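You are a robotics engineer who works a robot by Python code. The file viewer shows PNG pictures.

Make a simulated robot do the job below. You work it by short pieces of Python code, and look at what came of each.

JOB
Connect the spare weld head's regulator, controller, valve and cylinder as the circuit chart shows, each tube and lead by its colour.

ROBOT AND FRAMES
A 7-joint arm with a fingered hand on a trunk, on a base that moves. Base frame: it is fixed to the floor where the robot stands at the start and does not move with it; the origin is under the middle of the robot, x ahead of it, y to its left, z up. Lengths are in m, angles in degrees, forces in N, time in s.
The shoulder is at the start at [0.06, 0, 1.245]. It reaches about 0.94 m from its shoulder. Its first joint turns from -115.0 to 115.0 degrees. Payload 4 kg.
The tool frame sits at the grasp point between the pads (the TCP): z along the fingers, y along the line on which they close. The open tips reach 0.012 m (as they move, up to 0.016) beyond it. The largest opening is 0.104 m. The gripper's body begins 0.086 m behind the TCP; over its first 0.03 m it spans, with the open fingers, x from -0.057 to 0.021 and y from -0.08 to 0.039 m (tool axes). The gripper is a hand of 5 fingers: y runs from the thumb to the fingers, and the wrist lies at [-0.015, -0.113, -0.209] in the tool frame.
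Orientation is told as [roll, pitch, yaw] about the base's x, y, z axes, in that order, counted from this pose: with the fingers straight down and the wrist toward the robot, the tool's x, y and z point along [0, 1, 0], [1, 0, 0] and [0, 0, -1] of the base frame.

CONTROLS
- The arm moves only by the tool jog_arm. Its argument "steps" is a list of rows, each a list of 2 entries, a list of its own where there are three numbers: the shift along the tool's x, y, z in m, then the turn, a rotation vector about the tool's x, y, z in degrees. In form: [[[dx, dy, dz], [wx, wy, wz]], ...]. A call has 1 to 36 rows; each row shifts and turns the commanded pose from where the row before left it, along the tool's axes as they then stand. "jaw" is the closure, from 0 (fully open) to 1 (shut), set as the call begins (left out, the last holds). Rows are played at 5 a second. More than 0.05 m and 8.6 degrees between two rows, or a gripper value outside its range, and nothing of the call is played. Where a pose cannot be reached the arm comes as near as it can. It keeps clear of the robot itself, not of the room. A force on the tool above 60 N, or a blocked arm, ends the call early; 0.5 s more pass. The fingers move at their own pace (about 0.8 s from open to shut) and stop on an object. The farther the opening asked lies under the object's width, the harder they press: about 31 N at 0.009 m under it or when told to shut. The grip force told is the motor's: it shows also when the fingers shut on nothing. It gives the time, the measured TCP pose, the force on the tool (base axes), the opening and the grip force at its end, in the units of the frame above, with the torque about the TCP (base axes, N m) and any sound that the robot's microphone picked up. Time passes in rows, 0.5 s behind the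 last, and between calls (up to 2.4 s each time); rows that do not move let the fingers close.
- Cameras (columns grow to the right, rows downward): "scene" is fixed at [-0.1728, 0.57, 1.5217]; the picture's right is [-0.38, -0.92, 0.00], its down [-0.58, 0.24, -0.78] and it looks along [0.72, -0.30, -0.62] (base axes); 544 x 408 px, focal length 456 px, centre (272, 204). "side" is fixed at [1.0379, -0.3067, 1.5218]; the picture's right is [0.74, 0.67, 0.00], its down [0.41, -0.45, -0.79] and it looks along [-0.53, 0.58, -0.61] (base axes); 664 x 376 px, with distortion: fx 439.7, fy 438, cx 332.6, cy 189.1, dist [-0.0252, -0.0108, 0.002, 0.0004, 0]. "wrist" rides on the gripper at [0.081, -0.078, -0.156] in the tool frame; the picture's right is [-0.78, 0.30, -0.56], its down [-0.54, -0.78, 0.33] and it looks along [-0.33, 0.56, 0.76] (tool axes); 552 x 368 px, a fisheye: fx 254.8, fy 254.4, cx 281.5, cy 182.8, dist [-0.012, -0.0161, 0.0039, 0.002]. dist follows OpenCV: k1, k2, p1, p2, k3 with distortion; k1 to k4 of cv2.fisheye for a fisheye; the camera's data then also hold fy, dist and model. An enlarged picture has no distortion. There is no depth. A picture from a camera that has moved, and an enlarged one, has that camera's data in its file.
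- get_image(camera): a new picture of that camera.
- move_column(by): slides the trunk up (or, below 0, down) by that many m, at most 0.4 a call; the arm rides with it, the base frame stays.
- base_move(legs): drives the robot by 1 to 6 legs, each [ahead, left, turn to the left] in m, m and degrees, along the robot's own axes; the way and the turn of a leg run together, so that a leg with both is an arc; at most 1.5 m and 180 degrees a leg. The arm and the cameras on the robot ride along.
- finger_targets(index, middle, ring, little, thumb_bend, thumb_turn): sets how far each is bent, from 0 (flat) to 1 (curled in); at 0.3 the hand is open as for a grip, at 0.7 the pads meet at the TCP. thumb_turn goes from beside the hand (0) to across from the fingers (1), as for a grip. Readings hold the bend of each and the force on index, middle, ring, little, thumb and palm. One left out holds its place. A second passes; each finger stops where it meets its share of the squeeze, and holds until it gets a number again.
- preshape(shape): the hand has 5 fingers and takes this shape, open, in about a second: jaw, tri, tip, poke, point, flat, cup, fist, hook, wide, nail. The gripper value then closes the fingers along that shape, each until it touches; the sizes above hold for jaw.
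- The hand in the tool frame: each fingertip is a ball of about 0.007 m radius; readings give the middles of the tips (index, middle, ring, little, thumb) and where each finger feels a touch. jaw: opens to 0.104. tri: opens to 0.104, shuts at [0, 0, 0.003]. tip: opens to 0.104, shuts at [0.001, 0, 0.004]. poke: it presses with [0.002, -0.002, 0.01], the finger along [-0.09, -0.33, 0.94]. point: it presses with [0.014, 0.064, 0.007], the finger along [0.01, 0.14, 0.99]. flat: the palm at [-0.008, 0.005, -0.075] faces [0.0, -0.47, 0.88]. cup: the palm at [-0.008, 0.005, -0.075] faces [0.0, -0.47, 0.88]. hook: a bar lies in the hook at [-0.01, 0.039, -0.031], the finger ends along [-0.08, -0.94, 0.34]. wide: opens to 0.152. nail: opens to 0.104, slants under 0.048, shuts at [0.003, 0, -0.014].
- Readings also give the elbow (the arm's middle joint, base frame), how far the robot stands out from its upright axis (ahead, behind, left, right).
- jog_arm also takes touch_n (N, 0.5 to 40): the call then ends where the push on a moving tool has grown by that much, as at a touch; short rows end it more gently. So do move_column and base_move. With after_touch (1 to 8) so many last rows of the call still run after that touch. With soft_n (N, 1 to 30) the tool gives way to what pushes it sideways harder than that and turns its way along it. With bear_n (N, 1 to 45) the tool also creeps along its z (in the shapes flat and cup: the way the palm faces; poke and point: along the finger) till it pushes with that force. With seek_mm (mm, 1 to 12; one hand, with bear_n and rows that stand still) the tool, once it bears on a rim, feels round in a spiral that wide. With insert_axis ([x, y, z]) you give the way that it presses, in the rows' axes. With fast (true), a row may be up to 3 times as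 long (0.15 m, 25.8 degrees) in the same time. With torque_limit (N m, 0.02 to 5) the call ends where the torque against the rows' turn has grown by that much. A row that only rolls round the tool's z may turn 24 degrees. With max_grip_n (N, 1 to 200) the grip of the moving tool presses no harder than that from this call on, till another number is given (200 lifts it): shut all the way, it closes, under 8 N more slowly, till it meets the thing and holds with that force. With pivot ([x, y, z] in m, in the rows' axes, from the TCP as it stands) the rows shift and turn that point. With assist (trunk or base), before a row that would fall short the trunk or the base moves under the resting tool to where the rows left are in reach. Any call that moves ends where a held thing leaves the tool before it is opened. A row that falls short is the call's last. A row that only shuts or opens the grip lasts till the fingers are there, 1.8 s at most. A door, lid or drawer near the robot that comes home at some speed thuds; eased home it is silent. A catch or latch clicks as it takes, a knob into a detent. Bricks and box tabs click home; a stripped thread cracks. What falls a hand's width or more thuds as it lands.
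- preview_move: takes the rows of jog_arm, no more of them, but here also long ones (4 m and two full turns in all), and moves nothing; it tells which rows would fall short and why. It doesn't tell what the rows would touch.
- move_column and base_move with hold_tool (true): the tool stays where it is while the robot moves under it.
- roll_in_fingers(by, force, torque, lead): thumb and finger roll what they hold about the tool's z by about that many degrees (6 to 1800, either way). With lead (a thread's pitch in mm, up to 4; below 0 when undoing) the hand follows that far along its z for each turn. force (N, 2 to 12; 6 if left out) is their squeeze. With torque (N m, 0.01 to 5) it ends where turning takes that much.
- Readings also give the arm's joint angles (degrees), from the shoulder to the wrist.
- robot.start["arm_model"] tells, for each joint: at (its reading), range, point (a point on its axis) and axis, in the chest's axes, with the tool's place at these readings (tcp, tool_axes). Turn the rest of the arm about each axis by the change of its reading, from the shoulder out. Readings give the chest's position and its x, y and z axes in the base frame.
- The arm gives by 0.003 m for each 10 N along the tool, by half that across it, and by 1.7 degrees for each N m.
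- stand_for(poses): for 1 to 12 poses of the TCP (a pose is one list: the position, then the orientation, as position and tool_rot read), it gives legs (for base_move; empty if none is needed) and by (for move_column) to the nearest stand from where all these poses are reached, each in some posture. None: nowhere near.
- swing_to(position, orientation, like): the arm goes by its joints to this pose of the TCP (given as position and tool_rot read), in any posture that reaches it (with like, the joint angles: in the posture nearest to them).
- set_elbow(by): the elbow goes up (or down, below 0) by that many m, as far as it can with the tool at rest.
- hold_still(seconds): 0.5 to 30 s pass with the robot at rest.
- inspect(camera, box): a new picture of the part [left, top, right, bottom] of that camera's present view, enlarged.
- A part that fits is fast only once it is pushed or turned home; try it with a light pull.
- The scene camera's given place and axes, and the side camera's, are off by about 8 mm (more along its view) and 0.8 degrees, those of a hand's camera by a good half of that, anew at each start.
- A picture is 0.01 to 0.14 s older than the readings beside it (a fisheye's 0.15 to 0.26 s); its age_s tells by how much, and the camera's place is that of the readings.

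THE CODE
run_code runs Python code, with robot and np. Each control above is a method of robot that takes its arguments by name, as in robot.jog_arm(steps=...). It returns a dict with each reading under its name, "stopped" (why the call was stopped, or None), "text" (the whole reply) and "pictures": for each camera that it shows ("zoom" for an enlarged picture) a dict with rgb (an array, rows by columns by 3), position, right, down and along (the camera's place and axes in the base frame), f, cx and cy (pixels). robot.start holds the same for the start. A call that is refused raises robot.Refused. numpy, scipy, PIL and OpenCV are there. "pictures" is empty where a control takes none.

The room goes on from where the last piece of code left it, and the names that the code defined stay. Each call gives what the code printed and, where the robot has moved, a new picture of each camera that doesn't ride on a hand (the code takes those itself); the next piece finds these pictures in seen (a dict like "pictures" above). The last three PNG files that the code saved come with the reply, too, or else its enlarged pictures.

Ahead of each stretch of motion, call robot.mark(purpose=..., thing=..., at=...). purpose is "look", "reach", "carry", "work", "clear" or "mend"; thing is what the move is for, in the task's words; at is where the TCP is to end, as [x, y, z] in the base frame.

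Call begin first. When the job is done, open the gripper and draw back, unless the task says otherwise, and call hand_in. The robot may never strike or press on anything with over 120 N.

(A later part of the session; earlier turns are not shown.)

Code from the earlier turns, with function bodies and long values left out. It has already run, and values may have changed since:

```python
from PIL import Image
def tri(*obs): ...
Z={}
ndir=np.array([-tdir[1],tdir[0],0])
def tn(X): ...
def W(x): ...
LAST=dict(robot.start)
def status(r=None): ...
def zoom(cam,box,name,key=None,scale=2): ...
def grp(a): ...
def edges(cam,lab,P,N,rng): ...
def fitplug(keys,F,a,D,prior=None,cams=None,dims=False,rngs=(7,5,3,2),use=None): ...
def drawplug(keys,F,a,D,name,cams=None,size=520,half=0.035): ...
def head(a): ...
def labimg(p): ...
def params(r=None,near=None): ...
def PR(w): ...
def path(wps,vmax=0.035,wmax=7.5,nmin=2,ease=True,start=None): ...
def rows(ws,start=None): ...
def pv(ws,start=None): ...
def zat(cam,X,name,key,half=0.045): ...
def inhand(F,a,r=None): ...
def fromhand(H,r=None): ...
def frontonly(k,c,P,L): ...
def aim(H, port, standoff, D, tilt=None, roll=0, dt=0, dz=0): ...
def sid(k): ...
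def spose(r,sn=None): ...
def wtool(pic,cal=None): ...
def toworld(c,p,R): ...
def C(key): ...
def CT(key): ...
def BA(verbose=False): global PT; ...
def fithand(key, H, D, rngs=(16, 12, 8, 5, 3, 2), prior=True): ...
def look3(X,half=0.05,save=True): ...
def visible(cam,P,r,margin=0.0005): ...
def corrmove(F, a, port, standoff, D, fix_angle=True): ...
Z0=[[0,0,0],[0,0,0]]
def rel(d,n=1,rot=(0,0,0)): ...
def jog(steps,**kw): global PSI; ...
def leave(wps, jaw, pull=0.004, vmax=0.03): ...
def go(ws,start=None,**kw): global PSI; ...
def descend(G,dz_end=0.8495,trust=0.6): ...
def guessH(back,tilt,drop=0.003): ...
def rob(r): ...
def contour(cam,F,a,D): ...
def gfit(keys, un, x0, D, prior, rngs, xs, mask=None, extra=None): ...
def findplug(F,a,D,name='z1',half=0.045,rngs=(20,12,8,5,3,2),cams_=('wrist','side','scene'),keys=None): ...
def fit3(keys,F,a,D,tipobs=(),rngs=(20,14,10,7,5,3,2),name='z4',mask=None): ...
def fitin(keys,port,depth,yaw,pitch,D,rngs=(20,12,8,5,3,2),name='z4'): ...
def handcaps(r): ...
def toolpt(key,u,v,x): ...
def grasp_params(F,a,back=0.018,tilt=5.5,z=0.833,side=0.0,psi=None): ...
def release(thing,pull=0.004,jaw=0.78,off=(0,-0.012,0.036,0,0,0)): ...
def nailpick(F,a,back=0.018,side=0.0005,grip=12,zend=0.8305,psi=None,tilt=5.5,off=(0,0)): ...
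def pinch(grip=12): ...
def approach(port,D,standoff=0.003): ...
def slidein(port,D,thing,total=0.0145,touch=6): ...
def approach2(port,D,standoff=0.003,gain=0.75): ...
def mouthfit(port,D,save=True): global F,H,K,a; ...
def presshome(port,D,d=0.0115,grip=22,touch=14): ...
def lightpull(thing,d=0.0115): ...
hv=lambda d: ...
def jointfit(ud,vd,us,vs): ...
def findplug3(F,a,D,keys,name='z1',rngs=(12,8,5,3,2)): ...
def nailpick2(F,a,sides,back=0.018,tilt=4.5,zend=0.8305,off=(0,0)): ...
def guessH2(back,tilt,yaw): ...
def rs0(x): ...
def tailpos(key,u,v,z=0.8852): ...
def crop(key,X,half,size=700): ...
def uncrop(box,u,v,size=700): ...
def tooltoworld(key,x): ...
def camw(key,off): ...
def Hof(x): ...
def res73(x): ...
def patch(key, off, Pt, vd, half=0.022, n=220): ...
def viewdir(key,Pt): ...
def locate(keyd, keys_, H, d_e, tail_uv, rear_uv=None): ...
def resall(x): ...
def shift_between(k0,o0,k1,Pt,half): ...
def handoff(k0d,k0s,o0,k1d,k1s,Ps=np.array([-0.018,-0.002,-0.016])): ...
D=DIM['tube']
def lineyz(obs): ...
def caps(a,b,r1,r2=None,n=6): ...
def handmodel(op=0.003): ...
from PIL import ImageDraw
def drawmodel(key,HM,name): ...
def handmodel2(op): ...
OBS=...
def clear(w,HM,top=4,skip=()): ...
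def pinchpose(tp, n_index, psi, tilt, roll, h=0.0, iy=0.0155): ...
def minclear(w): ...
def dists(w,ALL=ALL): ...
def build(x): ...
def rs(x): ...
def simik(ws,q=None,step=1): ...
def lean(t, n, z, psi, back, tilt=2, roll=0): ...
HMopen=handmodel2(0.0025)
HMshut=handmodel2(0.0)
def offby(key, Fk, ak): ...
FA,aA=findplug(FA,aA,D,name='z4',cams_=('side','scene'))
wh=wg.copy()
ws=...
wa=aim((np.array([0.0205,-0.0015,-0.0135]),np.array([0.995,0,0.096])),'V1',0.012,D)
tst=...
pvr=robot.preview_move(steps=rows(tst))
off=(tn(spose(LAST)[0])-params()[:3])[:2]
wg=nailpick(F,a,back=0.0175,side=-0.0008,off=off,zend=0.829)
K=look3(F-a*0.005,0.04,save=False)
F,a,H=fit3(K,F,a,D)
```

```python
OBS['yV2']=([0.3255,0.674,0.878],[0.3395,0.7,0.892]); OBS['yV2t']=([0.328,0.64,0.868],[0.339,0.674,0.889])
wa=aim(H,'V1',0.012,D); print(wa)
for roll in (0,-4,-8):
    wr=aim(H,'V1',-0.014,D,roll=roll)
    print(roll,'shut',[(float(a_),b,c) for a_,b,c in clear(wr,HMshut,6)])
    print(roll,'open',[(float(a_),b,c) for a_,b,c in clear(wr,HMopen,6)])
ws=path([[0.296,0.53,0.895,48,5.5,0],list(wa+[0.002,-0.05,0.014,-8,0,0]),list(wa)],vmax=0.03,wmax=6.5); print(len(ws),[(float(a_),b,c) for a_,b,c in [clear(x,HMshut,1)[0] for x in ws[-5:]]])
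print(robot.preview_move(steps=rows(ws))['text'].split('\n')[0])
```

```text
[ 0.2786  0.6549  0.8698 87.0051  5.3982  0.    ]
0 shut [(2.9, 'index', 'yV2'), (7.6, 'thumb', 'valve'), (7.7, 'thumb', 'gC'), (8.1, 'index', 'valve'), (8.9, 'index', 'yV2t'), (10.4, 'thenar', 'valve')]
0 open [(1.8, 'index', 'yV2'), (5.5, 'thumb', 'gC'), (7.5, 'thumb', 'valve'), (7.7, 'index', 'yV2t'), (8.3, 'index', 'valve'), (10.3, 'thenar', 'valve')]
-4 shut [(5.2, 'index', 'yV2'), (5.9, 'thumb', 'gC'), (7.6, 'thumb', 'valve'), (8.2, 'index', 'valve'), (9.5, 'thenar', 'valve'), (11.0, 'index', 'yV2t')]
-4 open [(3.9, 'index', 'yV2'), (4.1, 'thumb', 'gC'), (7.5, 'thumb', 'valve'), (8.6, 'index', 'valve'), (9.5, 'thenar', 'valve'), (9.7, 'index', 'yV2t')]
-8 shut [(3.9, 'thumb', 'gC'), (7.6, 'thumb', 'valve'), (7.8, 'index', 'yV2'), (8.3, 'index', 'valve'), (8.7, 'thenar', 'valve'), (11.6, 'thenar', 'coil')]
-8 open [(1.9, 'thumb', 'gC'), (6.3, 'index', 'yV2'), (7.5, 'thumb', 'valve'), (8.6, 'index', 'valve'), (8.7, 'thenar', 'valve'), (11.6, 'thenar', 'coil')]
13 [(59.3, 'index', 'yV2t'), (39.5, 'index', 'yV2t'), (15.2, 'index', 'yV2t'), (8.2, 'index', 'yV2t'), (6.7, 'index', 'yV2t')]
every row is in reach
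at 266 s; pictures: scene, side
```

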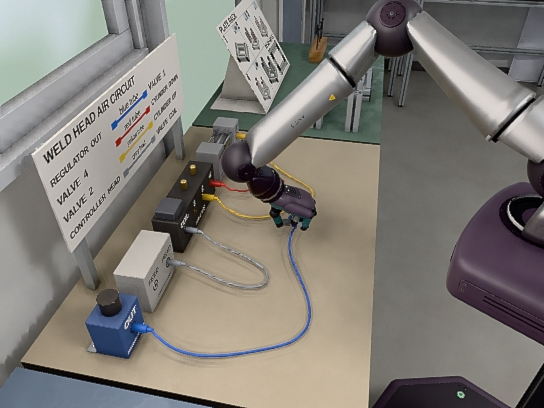

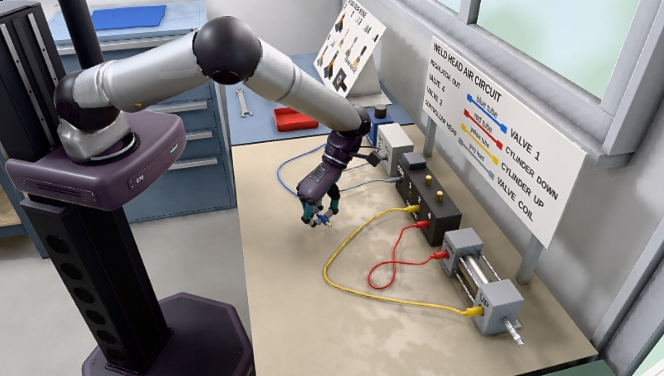

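```python
wa=aim(H,'V1',0.012,D,roll=-4); print(wa)
ws=path([[0.294,0.53,0.895,48,5.5,-1],list(wa+[0.0,-0.05,0.014,-8,0,0]),list(wa)],vmax=0.03,wmax=6.5)
robot.mark(purpose='carry',thing='blue tube',at=W(wa[:3]).round(3).tolist())
go(ws)
F,a=fromhand(H); K=look3(F-a*0.002,0.04,save=True); F,a,H=fit3(K,F,a,D)
```

```text
[ 0.2796  0.6549  0.8699 86.9978  5.6078 -4.    ]
t=269.4 stopped None | tcp(t,n,z) [0.2804 0.6534 0.8693] xhead 87.3 zaxis [ 0.076  0.09  -0.993] | F(tn) [-1.1 -0.7  0.3] gap 0.0085 grip 12.0 ff [10.1, 0.0, 0.0, 0.0, 10.2, 0.0] | q [-10.9, 71.3, 40.4, 69.2, 94.3, -78.8, -41.9] chest z 1.1541 {}
    err mm/deg [ 0.7 -1.5 -0.6 -0.1 -0.2 -0.1] tips [0.004, 0.0094, -0.0135] [0.0033, -0.0134, -0.0162] [[0.0048, 0.0053, -0.0142], None, None, None, [0.0033, -0.0071, -0.0163]]
F [0.2785 0.6721 0.8837] tip [0.279  0.6861 0.8829] head/pitch (87.9, -3.1) | pose off [-0.1 -0.2 -0.2] | H [ 0.0201 -0.0018 -0.0129] [ 0.9891 -0.0206  0.1458] grip at 0.0165 off [-0.0001 -0.0001  0.0005] [46, 0, 11]
at 269 s; pictures: scene, side, z2.png, z3.png, z4.png
```

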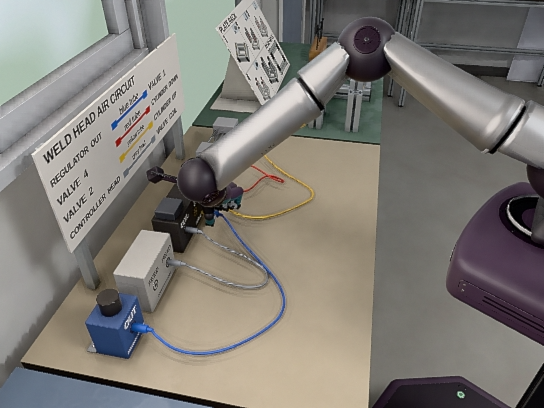

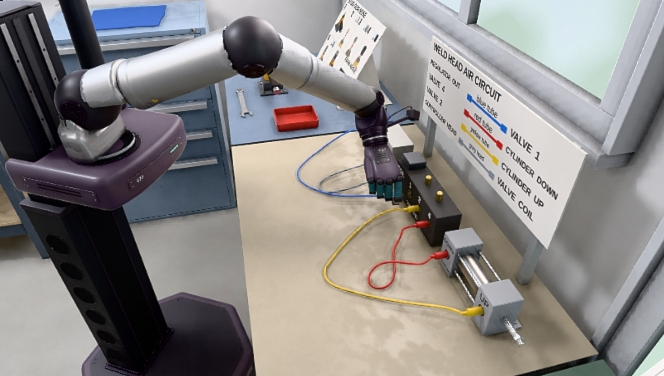

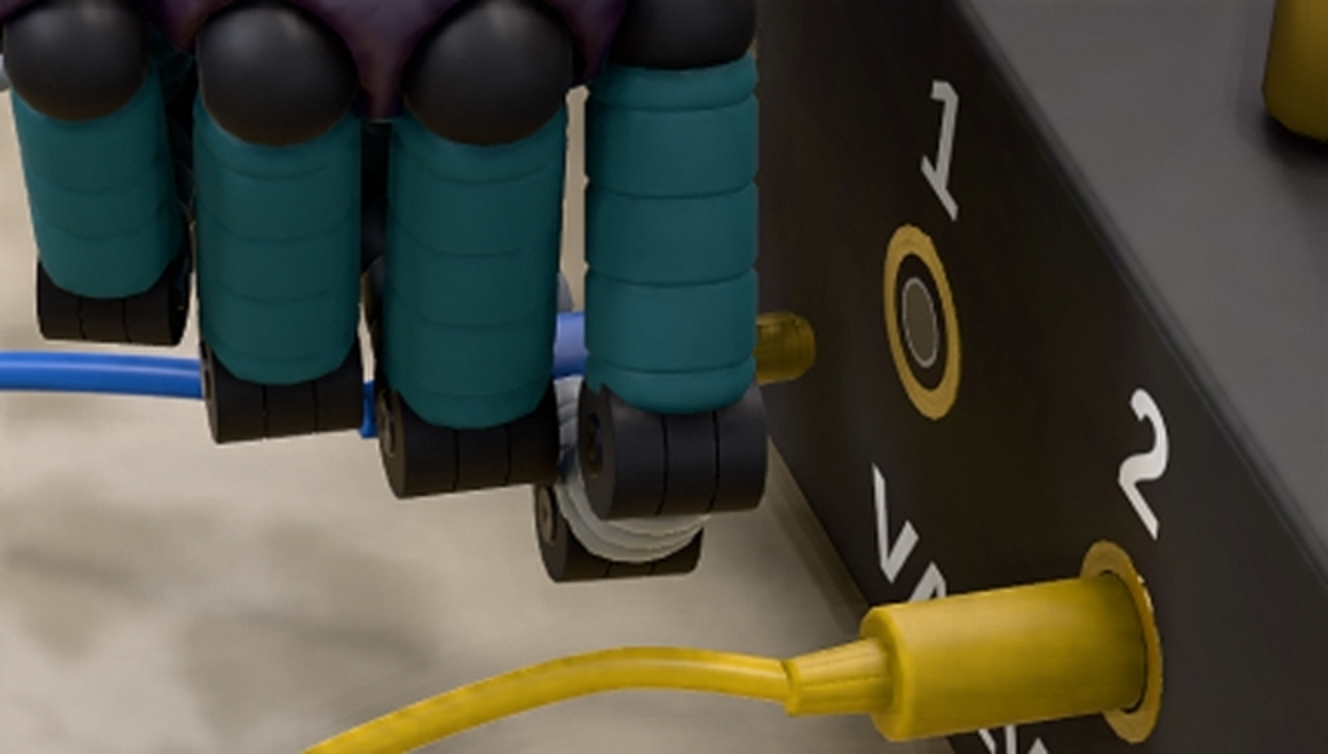

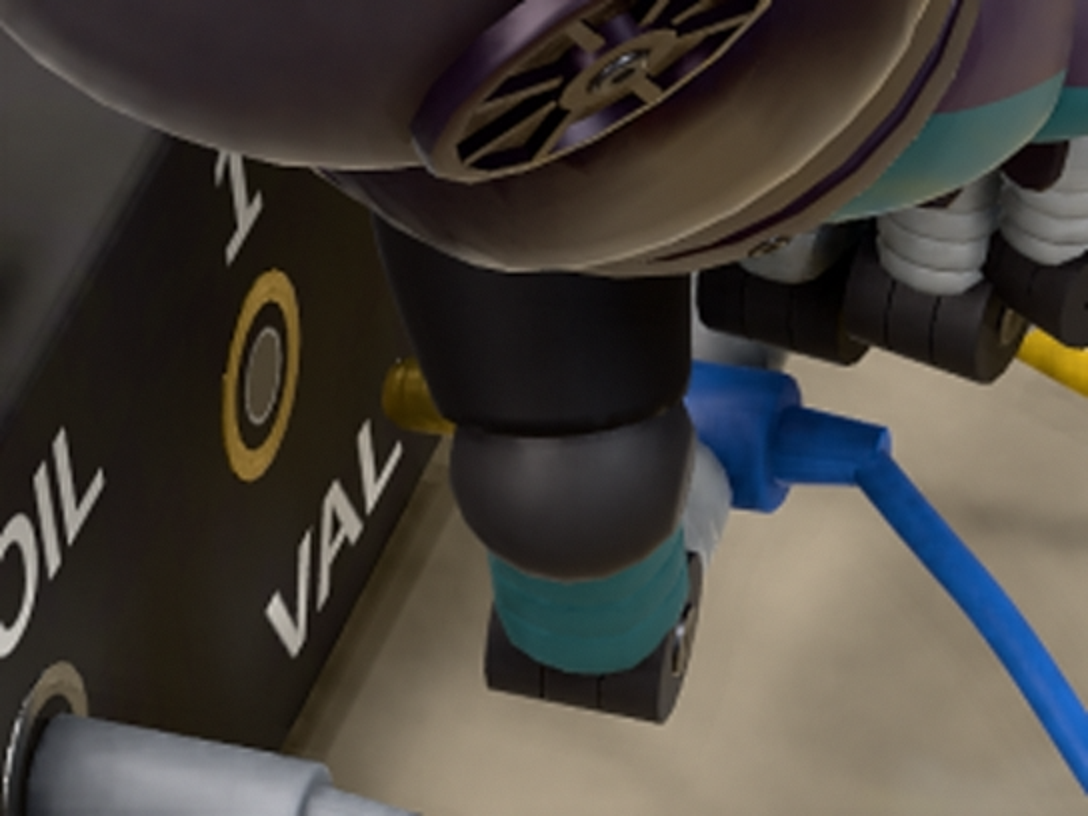

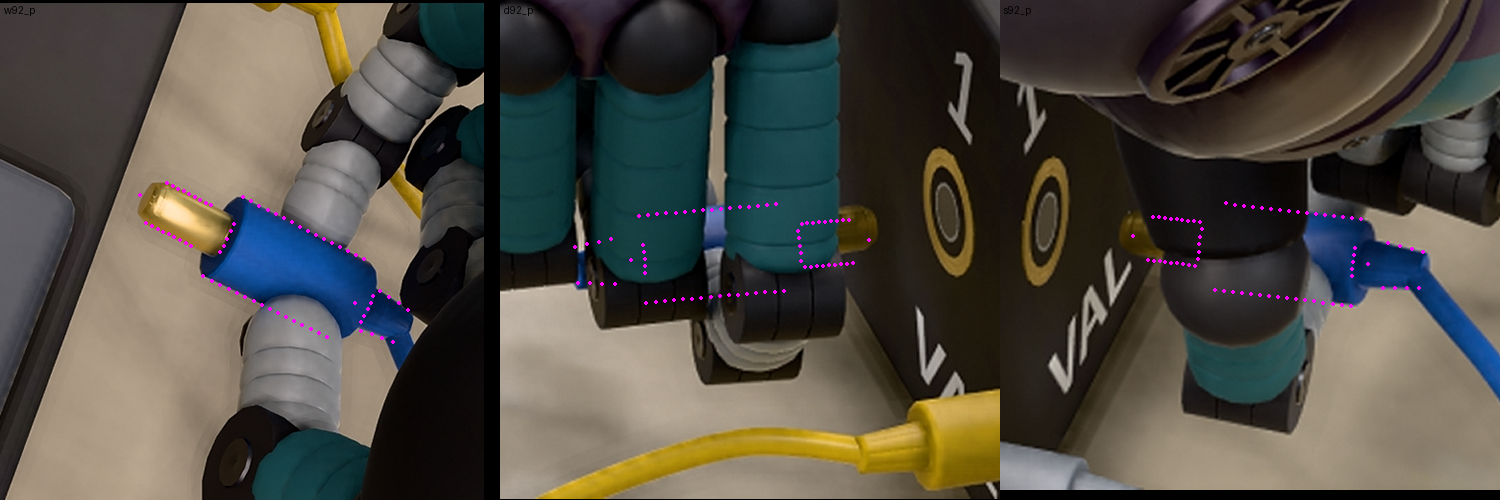

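```python
X,e=tri((C(K[1]),805/2,346/2),(C(K[2]),396/2,395/2)); Xp,e2=tri((C(K[1]),921/2,322/2),(C(K[2]),262/2,375/2)); print(tn(X),e,tn(Xp),e2,tn(PT['V1']))
F,a,H=fit3(K,F,a,D,tipobs=[(1,805,346),(2,396,395)],rngs=(14,10,7,5,3,2))
```

```text
[0.2779 0.6866 0.8844] [0.0001, 0.0001] [0.2774 0.7    0.885 ] [0.0, 0.0] [0.2775 0.7002 0.8851]
F [0.2778 0.6733 0.8847] tip [0.278  0.6872 0.8845] head/pitch (89.2, -1.0) | pose off [-0.5  0.5  0.3] | H [ 0.0206 -0.0021 -0.0134] [ 0.9933 -0.0405  0.1084] grip at 0.0170 off [-0.0001 -0.0001  0.0004] [45, 0, 8]
at 269 s; pictures: z4.png
```

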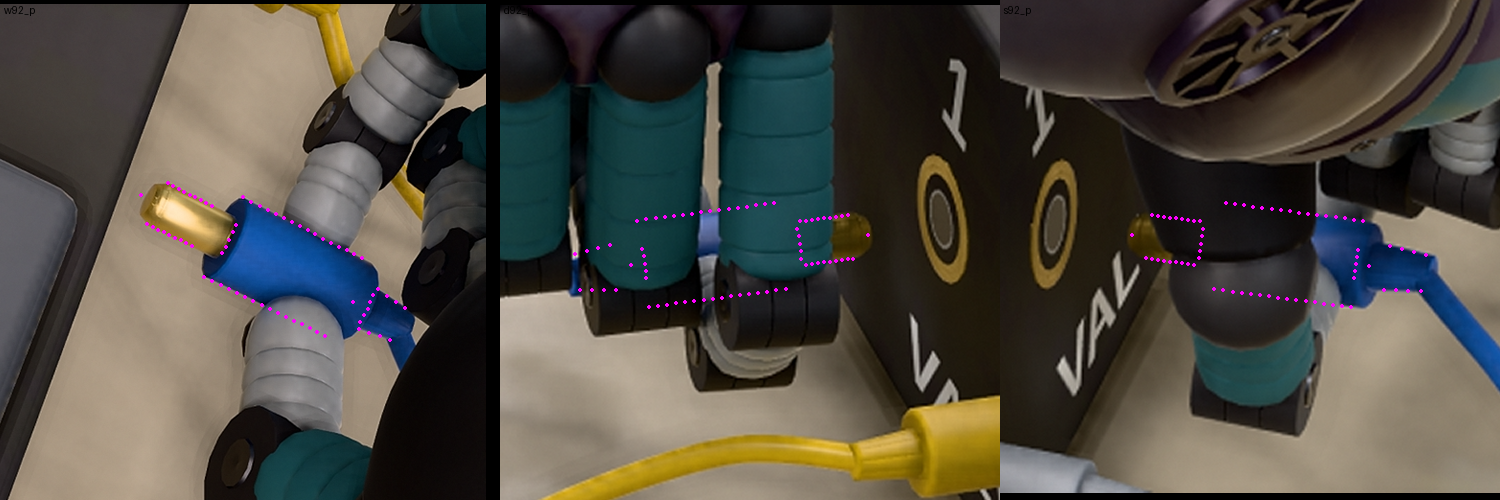

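```python
r,dep=slidein('V1',D,'blue tube into VALVE 1')
K=look3(PT['V1']-ndir*0.015,0.04,save=True)
x,F,a=fitin(K,'V1',dep,0,0,D)
```

```text
gap 0.0129516123383554 first [-0.0004  0.014   0.0005] rest [ 0.0003  0.0135 -0.0004]
t=271.7 stopped stopped in row 8: the force on the tool changed by as much as was asked; the commanded pose now lies on the row's line, as far along as the tool got | tcp(t,n,z) [0.2808 0.676  0.8699] xhead 87.3 zaxis [ 0.076  0.092 -0.993] | F(tn) [-0.5 -2.6 -0.5] gap 0.0084 grip 12.3 ff [10.0, 0.0, 0.0, 0.1, 9.8, 0.0] | q [-12.9, 73.8, 40.3, 62.5, 94.5, -79.5, -45.4] chest z 1.1541 {}
    tips [0.004, 0.0094, -0.0135] [0.0028, -0.0122, -0.014] ['touch: [[0.004, 0.0054, -0.014], -, -, -, [0.0034, -0.0083, -0.014]]']
depth about 9.7 mm
depth 6.3 mm yaw 5.4 pitch 7.7 tail [0.2818 0.6572 0.8788] pose off [-0.3 -0.  -0.2] [5, 0, 6]
at 272 s; pictures: scene, side, z2.png, z3.png, z4.png
```

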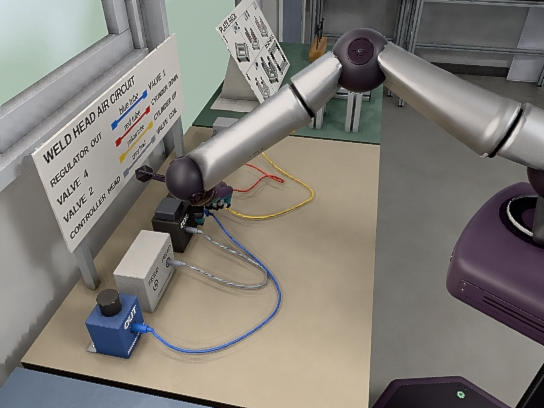

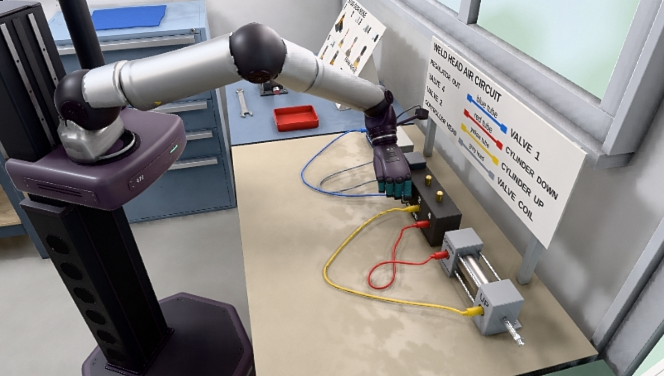

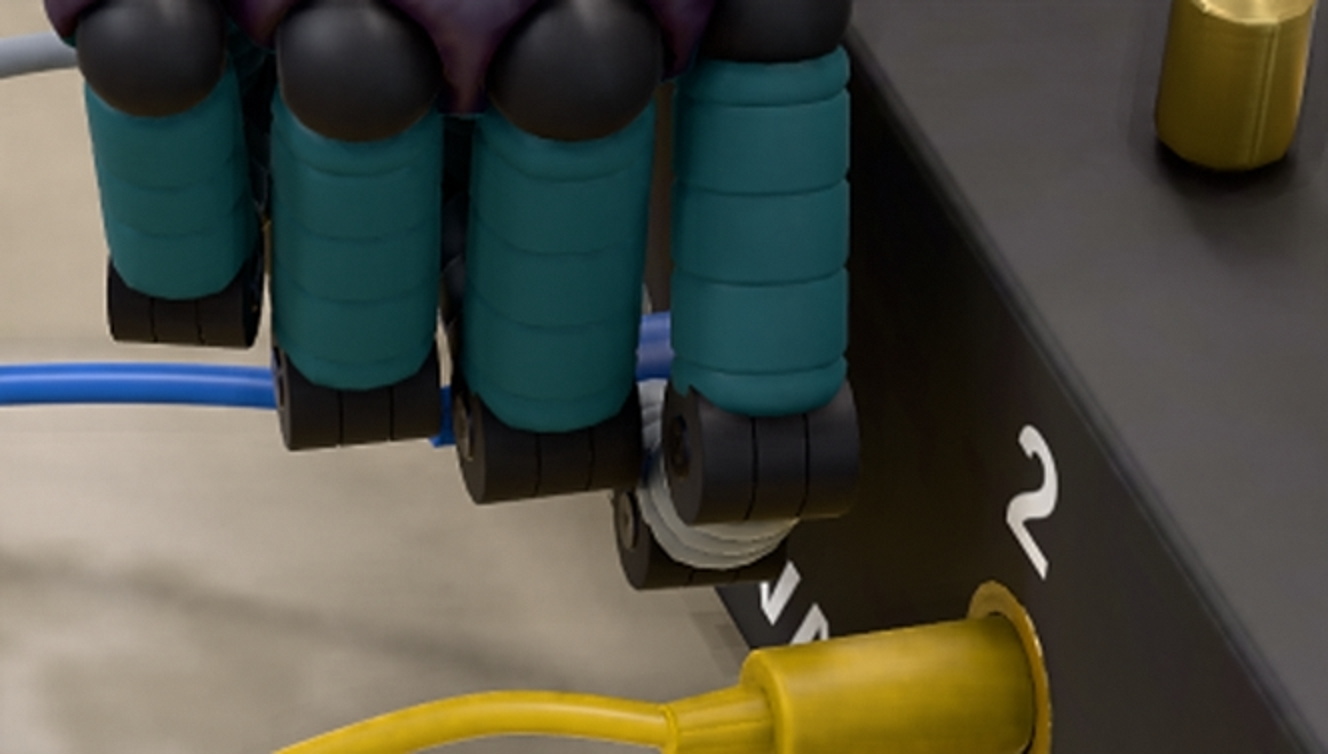

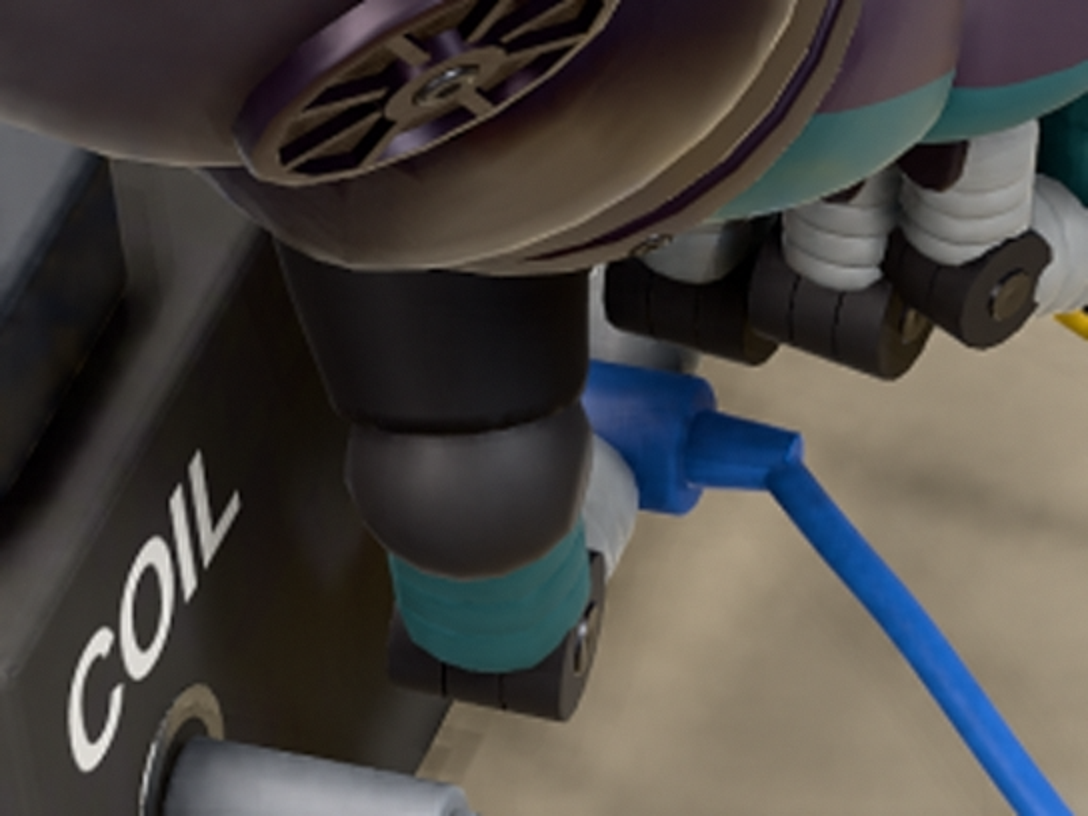

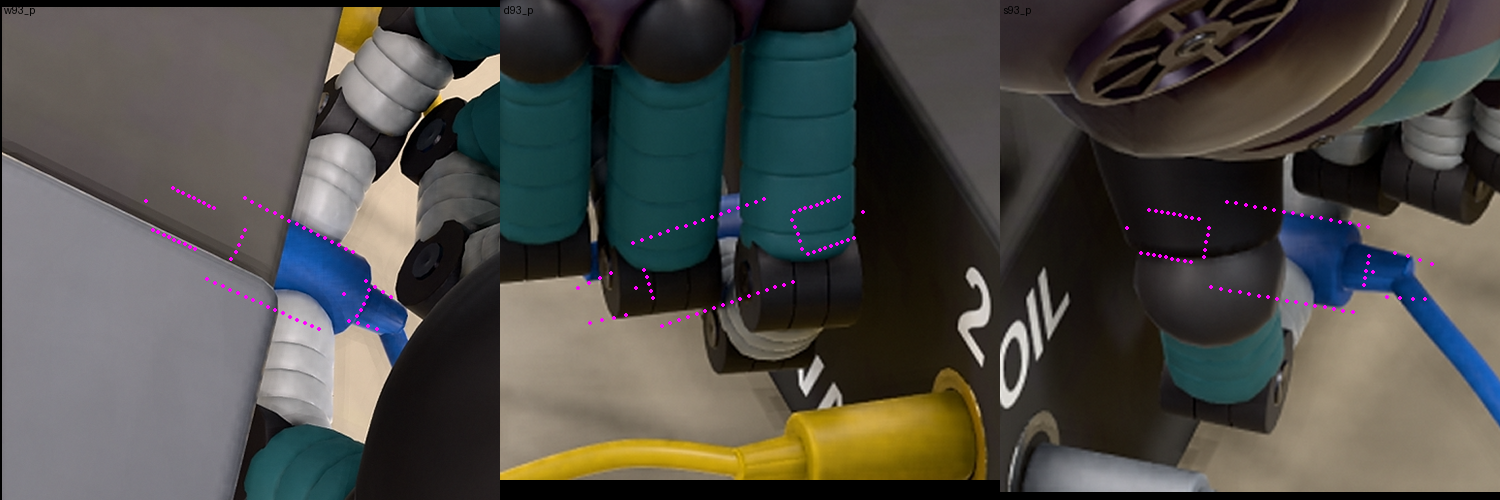

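```python
w_before=params()
r=presshome('V1',D,touch=15)
print(params()-w_before)
K=look3(PT['V1']-ndir*0.015,0.04,save=True)
```

```text
t=273.4 stopped None | tcp(t,n,z) [0.2798 0.6838 0.8722] xhead 87.0 zaxis [ 0.077  0.093 -0.993] | F(tn) [ -0.5 -12.9  -1.2] gap 0.007 grip 21.5 ff [19.5, 0.0, 0.0, 0.0, 19.5, 0.0] | q [-13.6, 74.7, 40.3, 59.8, 94.7, -79.9, -46.9] chest z 1.1541 {'heard': 'snap'}
    tips [0.004, 0.0094, -0.0135] [0.0014, -0.0121, -0.0161] ['touch: [[0.0041, 0.0056, -0.0139], -, -, -, [0.0019, -0.0079, -0.0154]]', 'heard: snap']
[-0.001   0.0078  0.0023 -0.3     0.1     0.    ]
at 273 s; pictures: scene, side, z1.png, z2.png, z3.png
```

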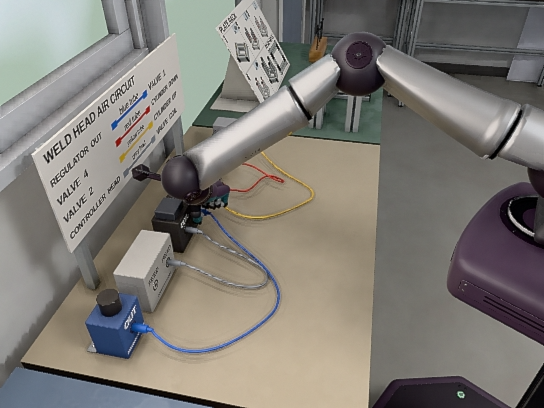

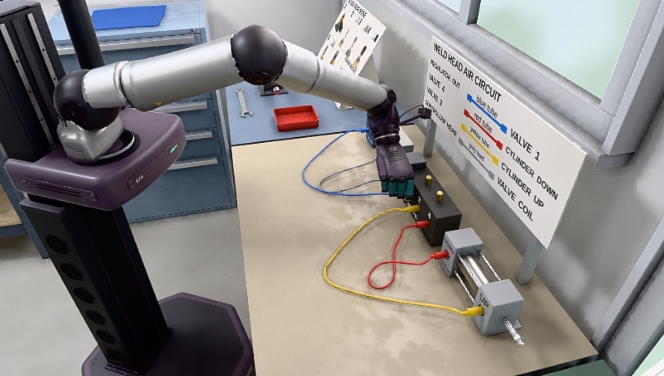

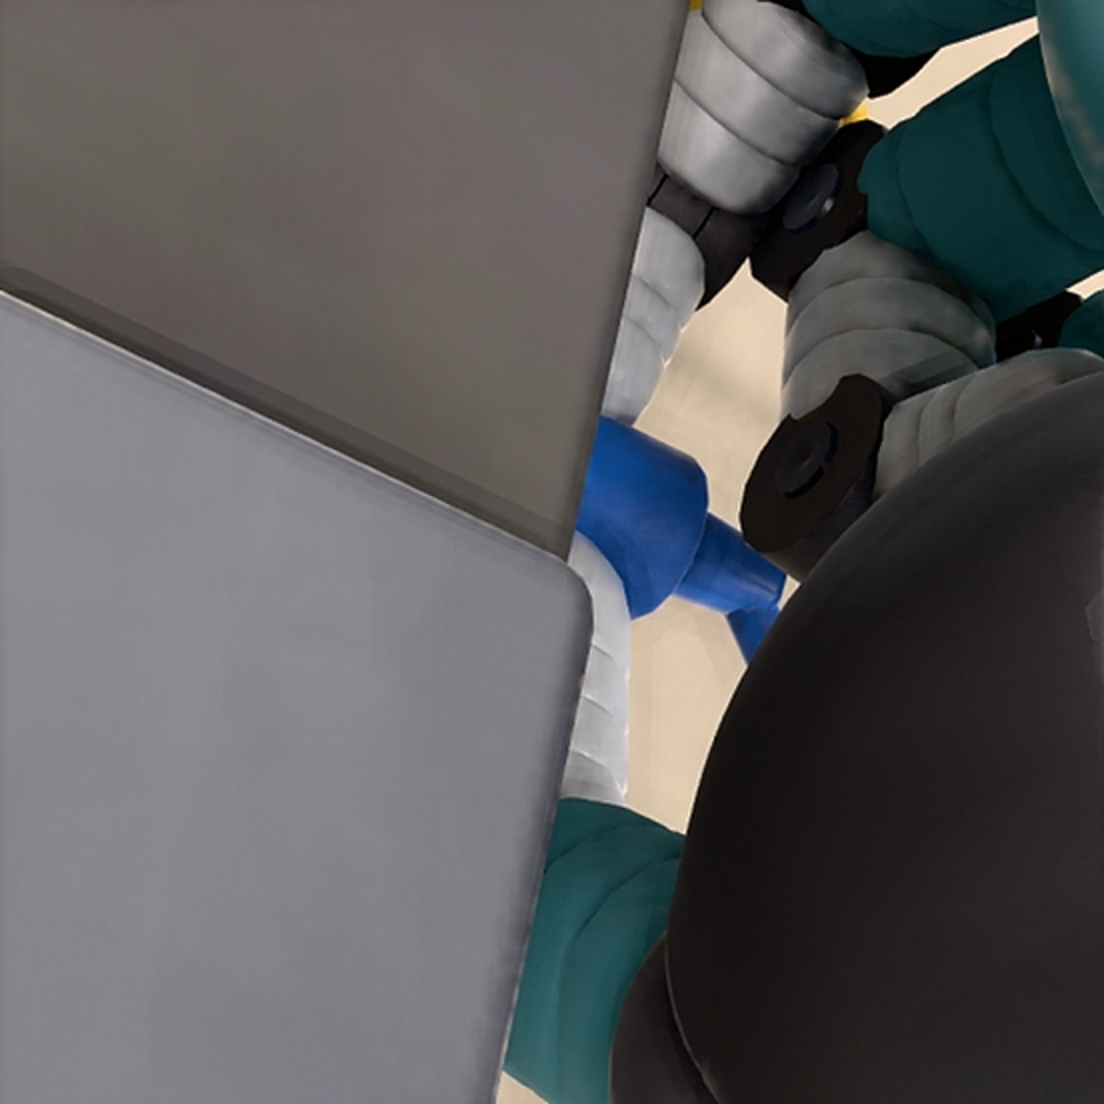

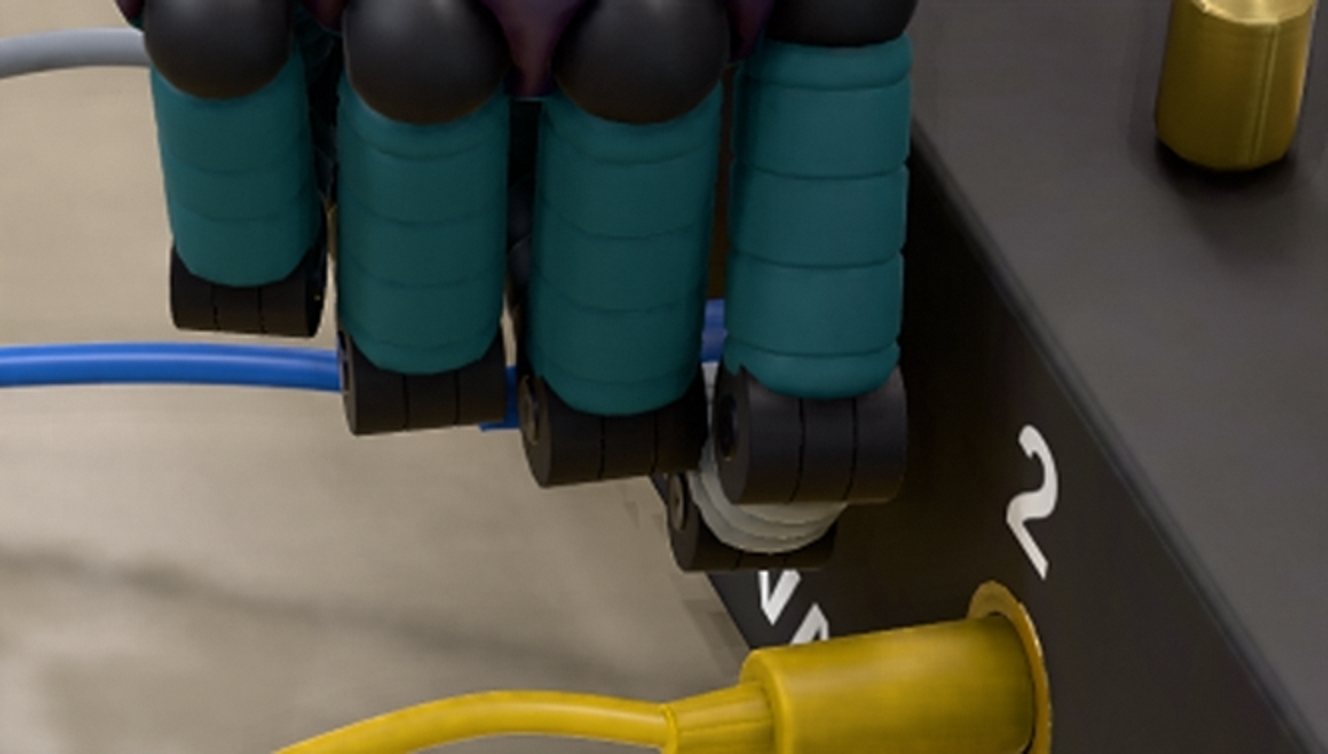

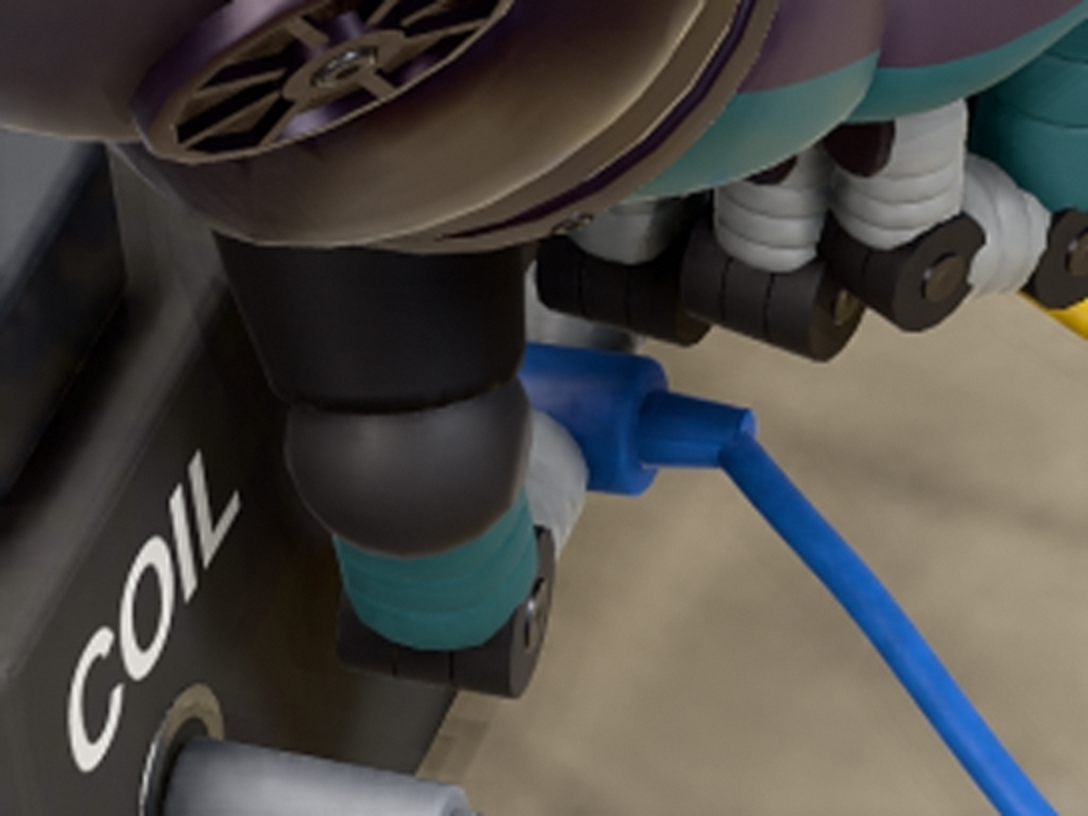

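```python
w_home=params()
r=jog(rel([0,-0.0088,0],4)+[Z0]*2,jaw=1.0,max_grip_n=14)
print(params()-w_home)
zat('scene',PT['V1']-ndir*0.015,'z3','sO',0.04)
```

```text
t=274.6 stopped None | tcp(t,n,z) [0.2801 0.68   0.8714] xhead 87.2 zaxis [ 0.075  0.094 -0.993] | F(tn) [ 1.4  2.3 -0.2] gap 0.0069 grip 14.5 ff [14.9, 0.0, 0.1, 0.0, 13.6, 0.1] | q [-13.1, 74.0, 40.4, 61.7, 94.6, -79.6, -45.9] chest z 1.1538 {}
    tips [0.0063, 0.0104, -0.014] [0.0048, -0.0133, -0.0151] ['mean force: [1.77, -0.1, -0.83]', 'touch: [[0.0054, 0.0061, -0.0146], -, -, -, [0.005, -0.0073, -0.0147]]']
[ 0.0003 -0.0038 -0.0008  0.2     0.      0.1   ]
at 275 s; pictures: scene, side, z3.png
```

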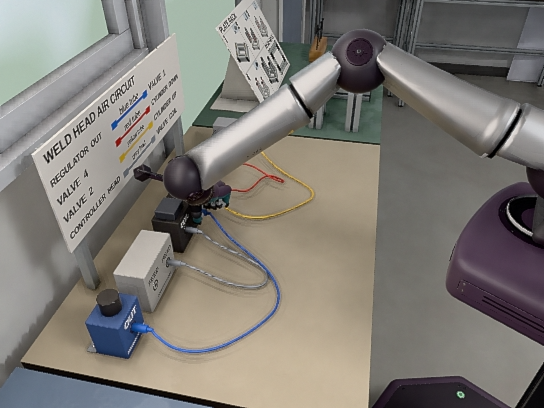

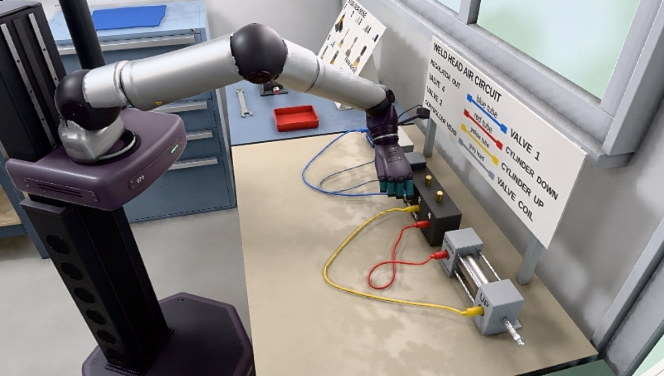

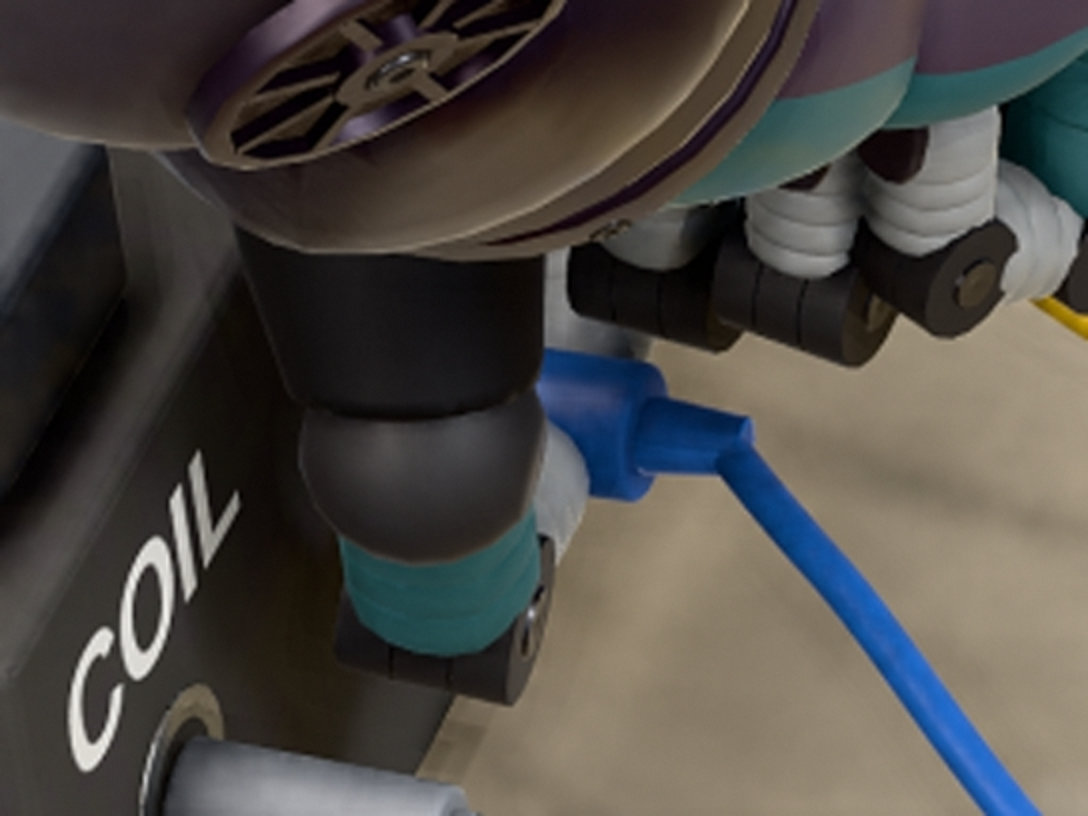

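```python
r=jog(rel([0,-0.0027,0],2)+[Z0]*2)
print(params()-w_home, tn(LAST['mean force']))
zat('scene',PT['V1']-ndir*0.015,'z3','sO',0.04)
```

```text
t=275.6 stopped None | tcp(t,n,z) [0.2795 0.6794 0.8709] xhead 87.4 zaxis [ 0.076  0.092 -0.993] | F(tn) [0.3 8.1 0. ] gap 0.0071 grip 14.4 ff [13.6, 0.0, 0.0, 0.1, 13.4, 0.0] | q [-12.9, 73.7, 40.5, 62.3, 94.6, -79.6, -45.7] chest z 1.155 {}
    tips [0.0063, 0.0104, -0.014] [0.0052, -0.0133, -0.0146] ['mean force: [4.91, 4.79, -0.93]', 'touch: [[0.0053, 0.0063, -0.0132], -, -, -, [0.005, -0.0077, -0.0146]]']
[-0.0003 -0.0045 -0.0013  0.4    -0.1     0.    ] [ 1.3304  6.7292 -0.93  ]
at 276 s; pictures: scene, side, z3.png
```

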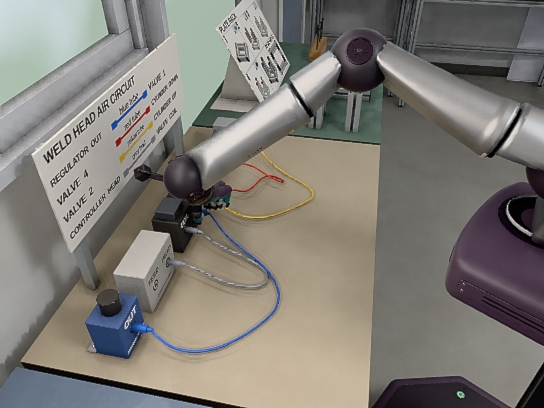

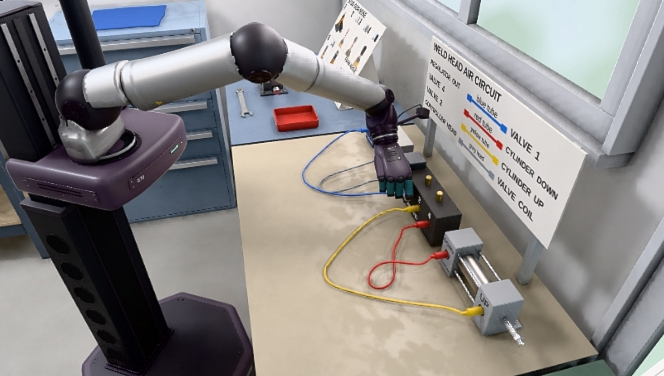

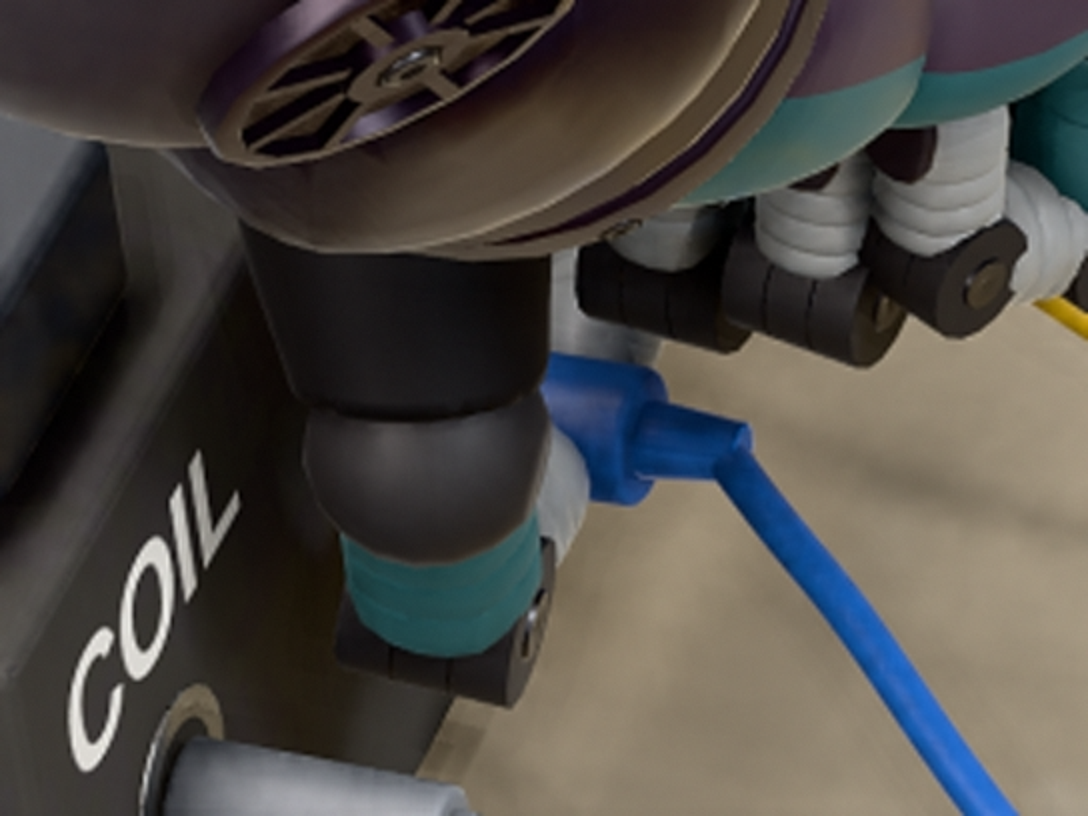

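```python
release('blue tube',pull=0.003,jaw=0.81,off=(0,-0.014,0.04,0,0,0))
ws=path([[0.275,0.62,0.965,88,5,-3],[0.26,0.50,1.05,92,3,0],[0.25,0.42,1.08,95,0,0]],vmax=0.04,wmax=7)
r=robot.preview_move(steps=rows(ws)); print(r['text'].split('\n')[0])
if 'every row is in reach' in r['text']:
    robot.mark(purpose='clear',thing='weld head circuit',at=W(ws[-1][:3]).round(3).tolist())
    go(ws[:3]); 
    ws2=path([[0.26,0.50,1.05,92,3,0],[0.25,0.42,1.08,95,0,0]],vmax=0.04,wmax=7) if False else None
```

```text
t=277.2 stopped None | tcp(t,n,z) [0.2818 0.6652 0.9111] xhead 87.1 zaxis [ 0.077  0.092 -0.993] | F(tn) [ 1.   0.5 -0.1] gap 0.0198 grip 0.1 ff [0.0, 0.1, 0.0, 0.0, 0.0, 0.0] | q [-10.9, 68.3, 41.9, 67.3, 96.2, -81.4, -45.9] chest z 1.1538 {}
    err mm/deg [ 2.3 -0.2  0.2 -0.3 -0.  -0. ] tips [0.0029, 0.0176, -0.014] [0.0035, -0.0182, -0.0147] 
every row is in reach
t=278.4 stopped None | tcp(t,n,z) [0.2719 0.6159 0.9695] xhead 88.7 zaxis [ 0.053  0.084 -0.995] | F(tn) [ 0.2 -0.1  0. ] gap 0.0198 grip 0.0 ff [0.0, 0.0, 0.0, 0.1, 0.0, 0.0] | q [-5.2, 57.0, 46.1, 81.5, 100.0, -82.1, -44.4] chest z 1.1538 {}
    err mm/deg [-2.5 -0.2  0.7  0.3 -0.1 -0. ] tips [0.0029, 0.0176, -0.014] [0.0035, -0.0182, -0.0147]
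at 278 s; pictures: scene, side
```

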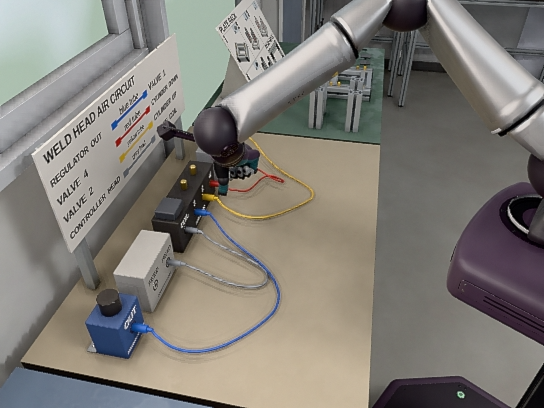

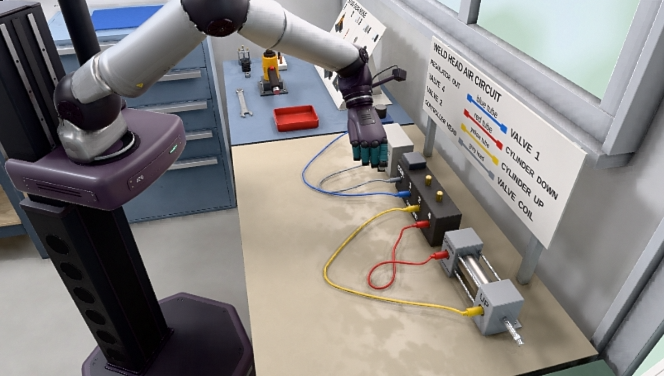

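```python
ws=path([[0.26,0.50,1.05,92,3,0],[0.25,0.42,1.08,95,0,0]],vmax=0.04,wmax=7)
go(ws,jaw=0.0)
print(list(PT))
names=[k for k in PT if k!='FEED']
def sheet(cam,fn):
    ims=[]
    for k in names:
        zat(cam,PT[k]-ndir*0.008+[0,0,0.004],None,cam[0].replace('s','s' if cam=='scene' else 'd')+'fin'+k,0.035)
        im=Image.fromarray(Z[cam[0].replace('s','s' if cam=='scene' else 'd')+'fin'+k]['rgb']); w_,h_=im.size; m=min(w_,h_)
        im=im.crop(((w_-m)//2,(h_-m)//2,(w_+m)//2,(h_+m)//2)).resize((420,420)); ImageDraw.Draw(im).text((4,4),k,fill='white'); ims.append(np.array(im))
    while len(ims)%4: ims.append(np.zeros_like(ims[0]))
    Image.fromarray(np.vstack([np.hstack(ims[i:i+4]) for i in range(0,len(ims),4)])).save(fn)
sheet('side','z1.png'); sheet('scene','z2.png')
zat('side',W([0.3,0.84,1.07]),'z3','dchart',0.2)
```

```text
t=280.4 stopped None | tcp(t,n,z) [0.2503 0.4206 1.0797] xhead 94.8 zaxis [ 0.003  0.006 -1.   ] | F(tn) [-0.5  0.   0.5] gap 0.0933 grip 0.2 ff [0.0, 0.0, 0.0, 0.0, 0.0, 0.0] | q [20.6, 21.0, 66.8, 116.8, 121.7, -76.0, -52.2] chest z 1.1529 {}
    err mm/deg [ 0.3  0.6 -0.3 -0.2  0.3 -0.2] tips [-0.0002, 0.0582, 0.0014] [0.0004, -0.0589, 0.0006] 
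['COIL', 'V1', 'V2', 'V4', 'DOWN', 'UP', 'HEAD', 'FEED', 'OUT', 'br1', 'br2', 'bAt', 'yAt', 'yBt', 'gAt', 'gBt', 'rAt', 'rBt']
at 305 s; pictures: scene, side, z3.png
```

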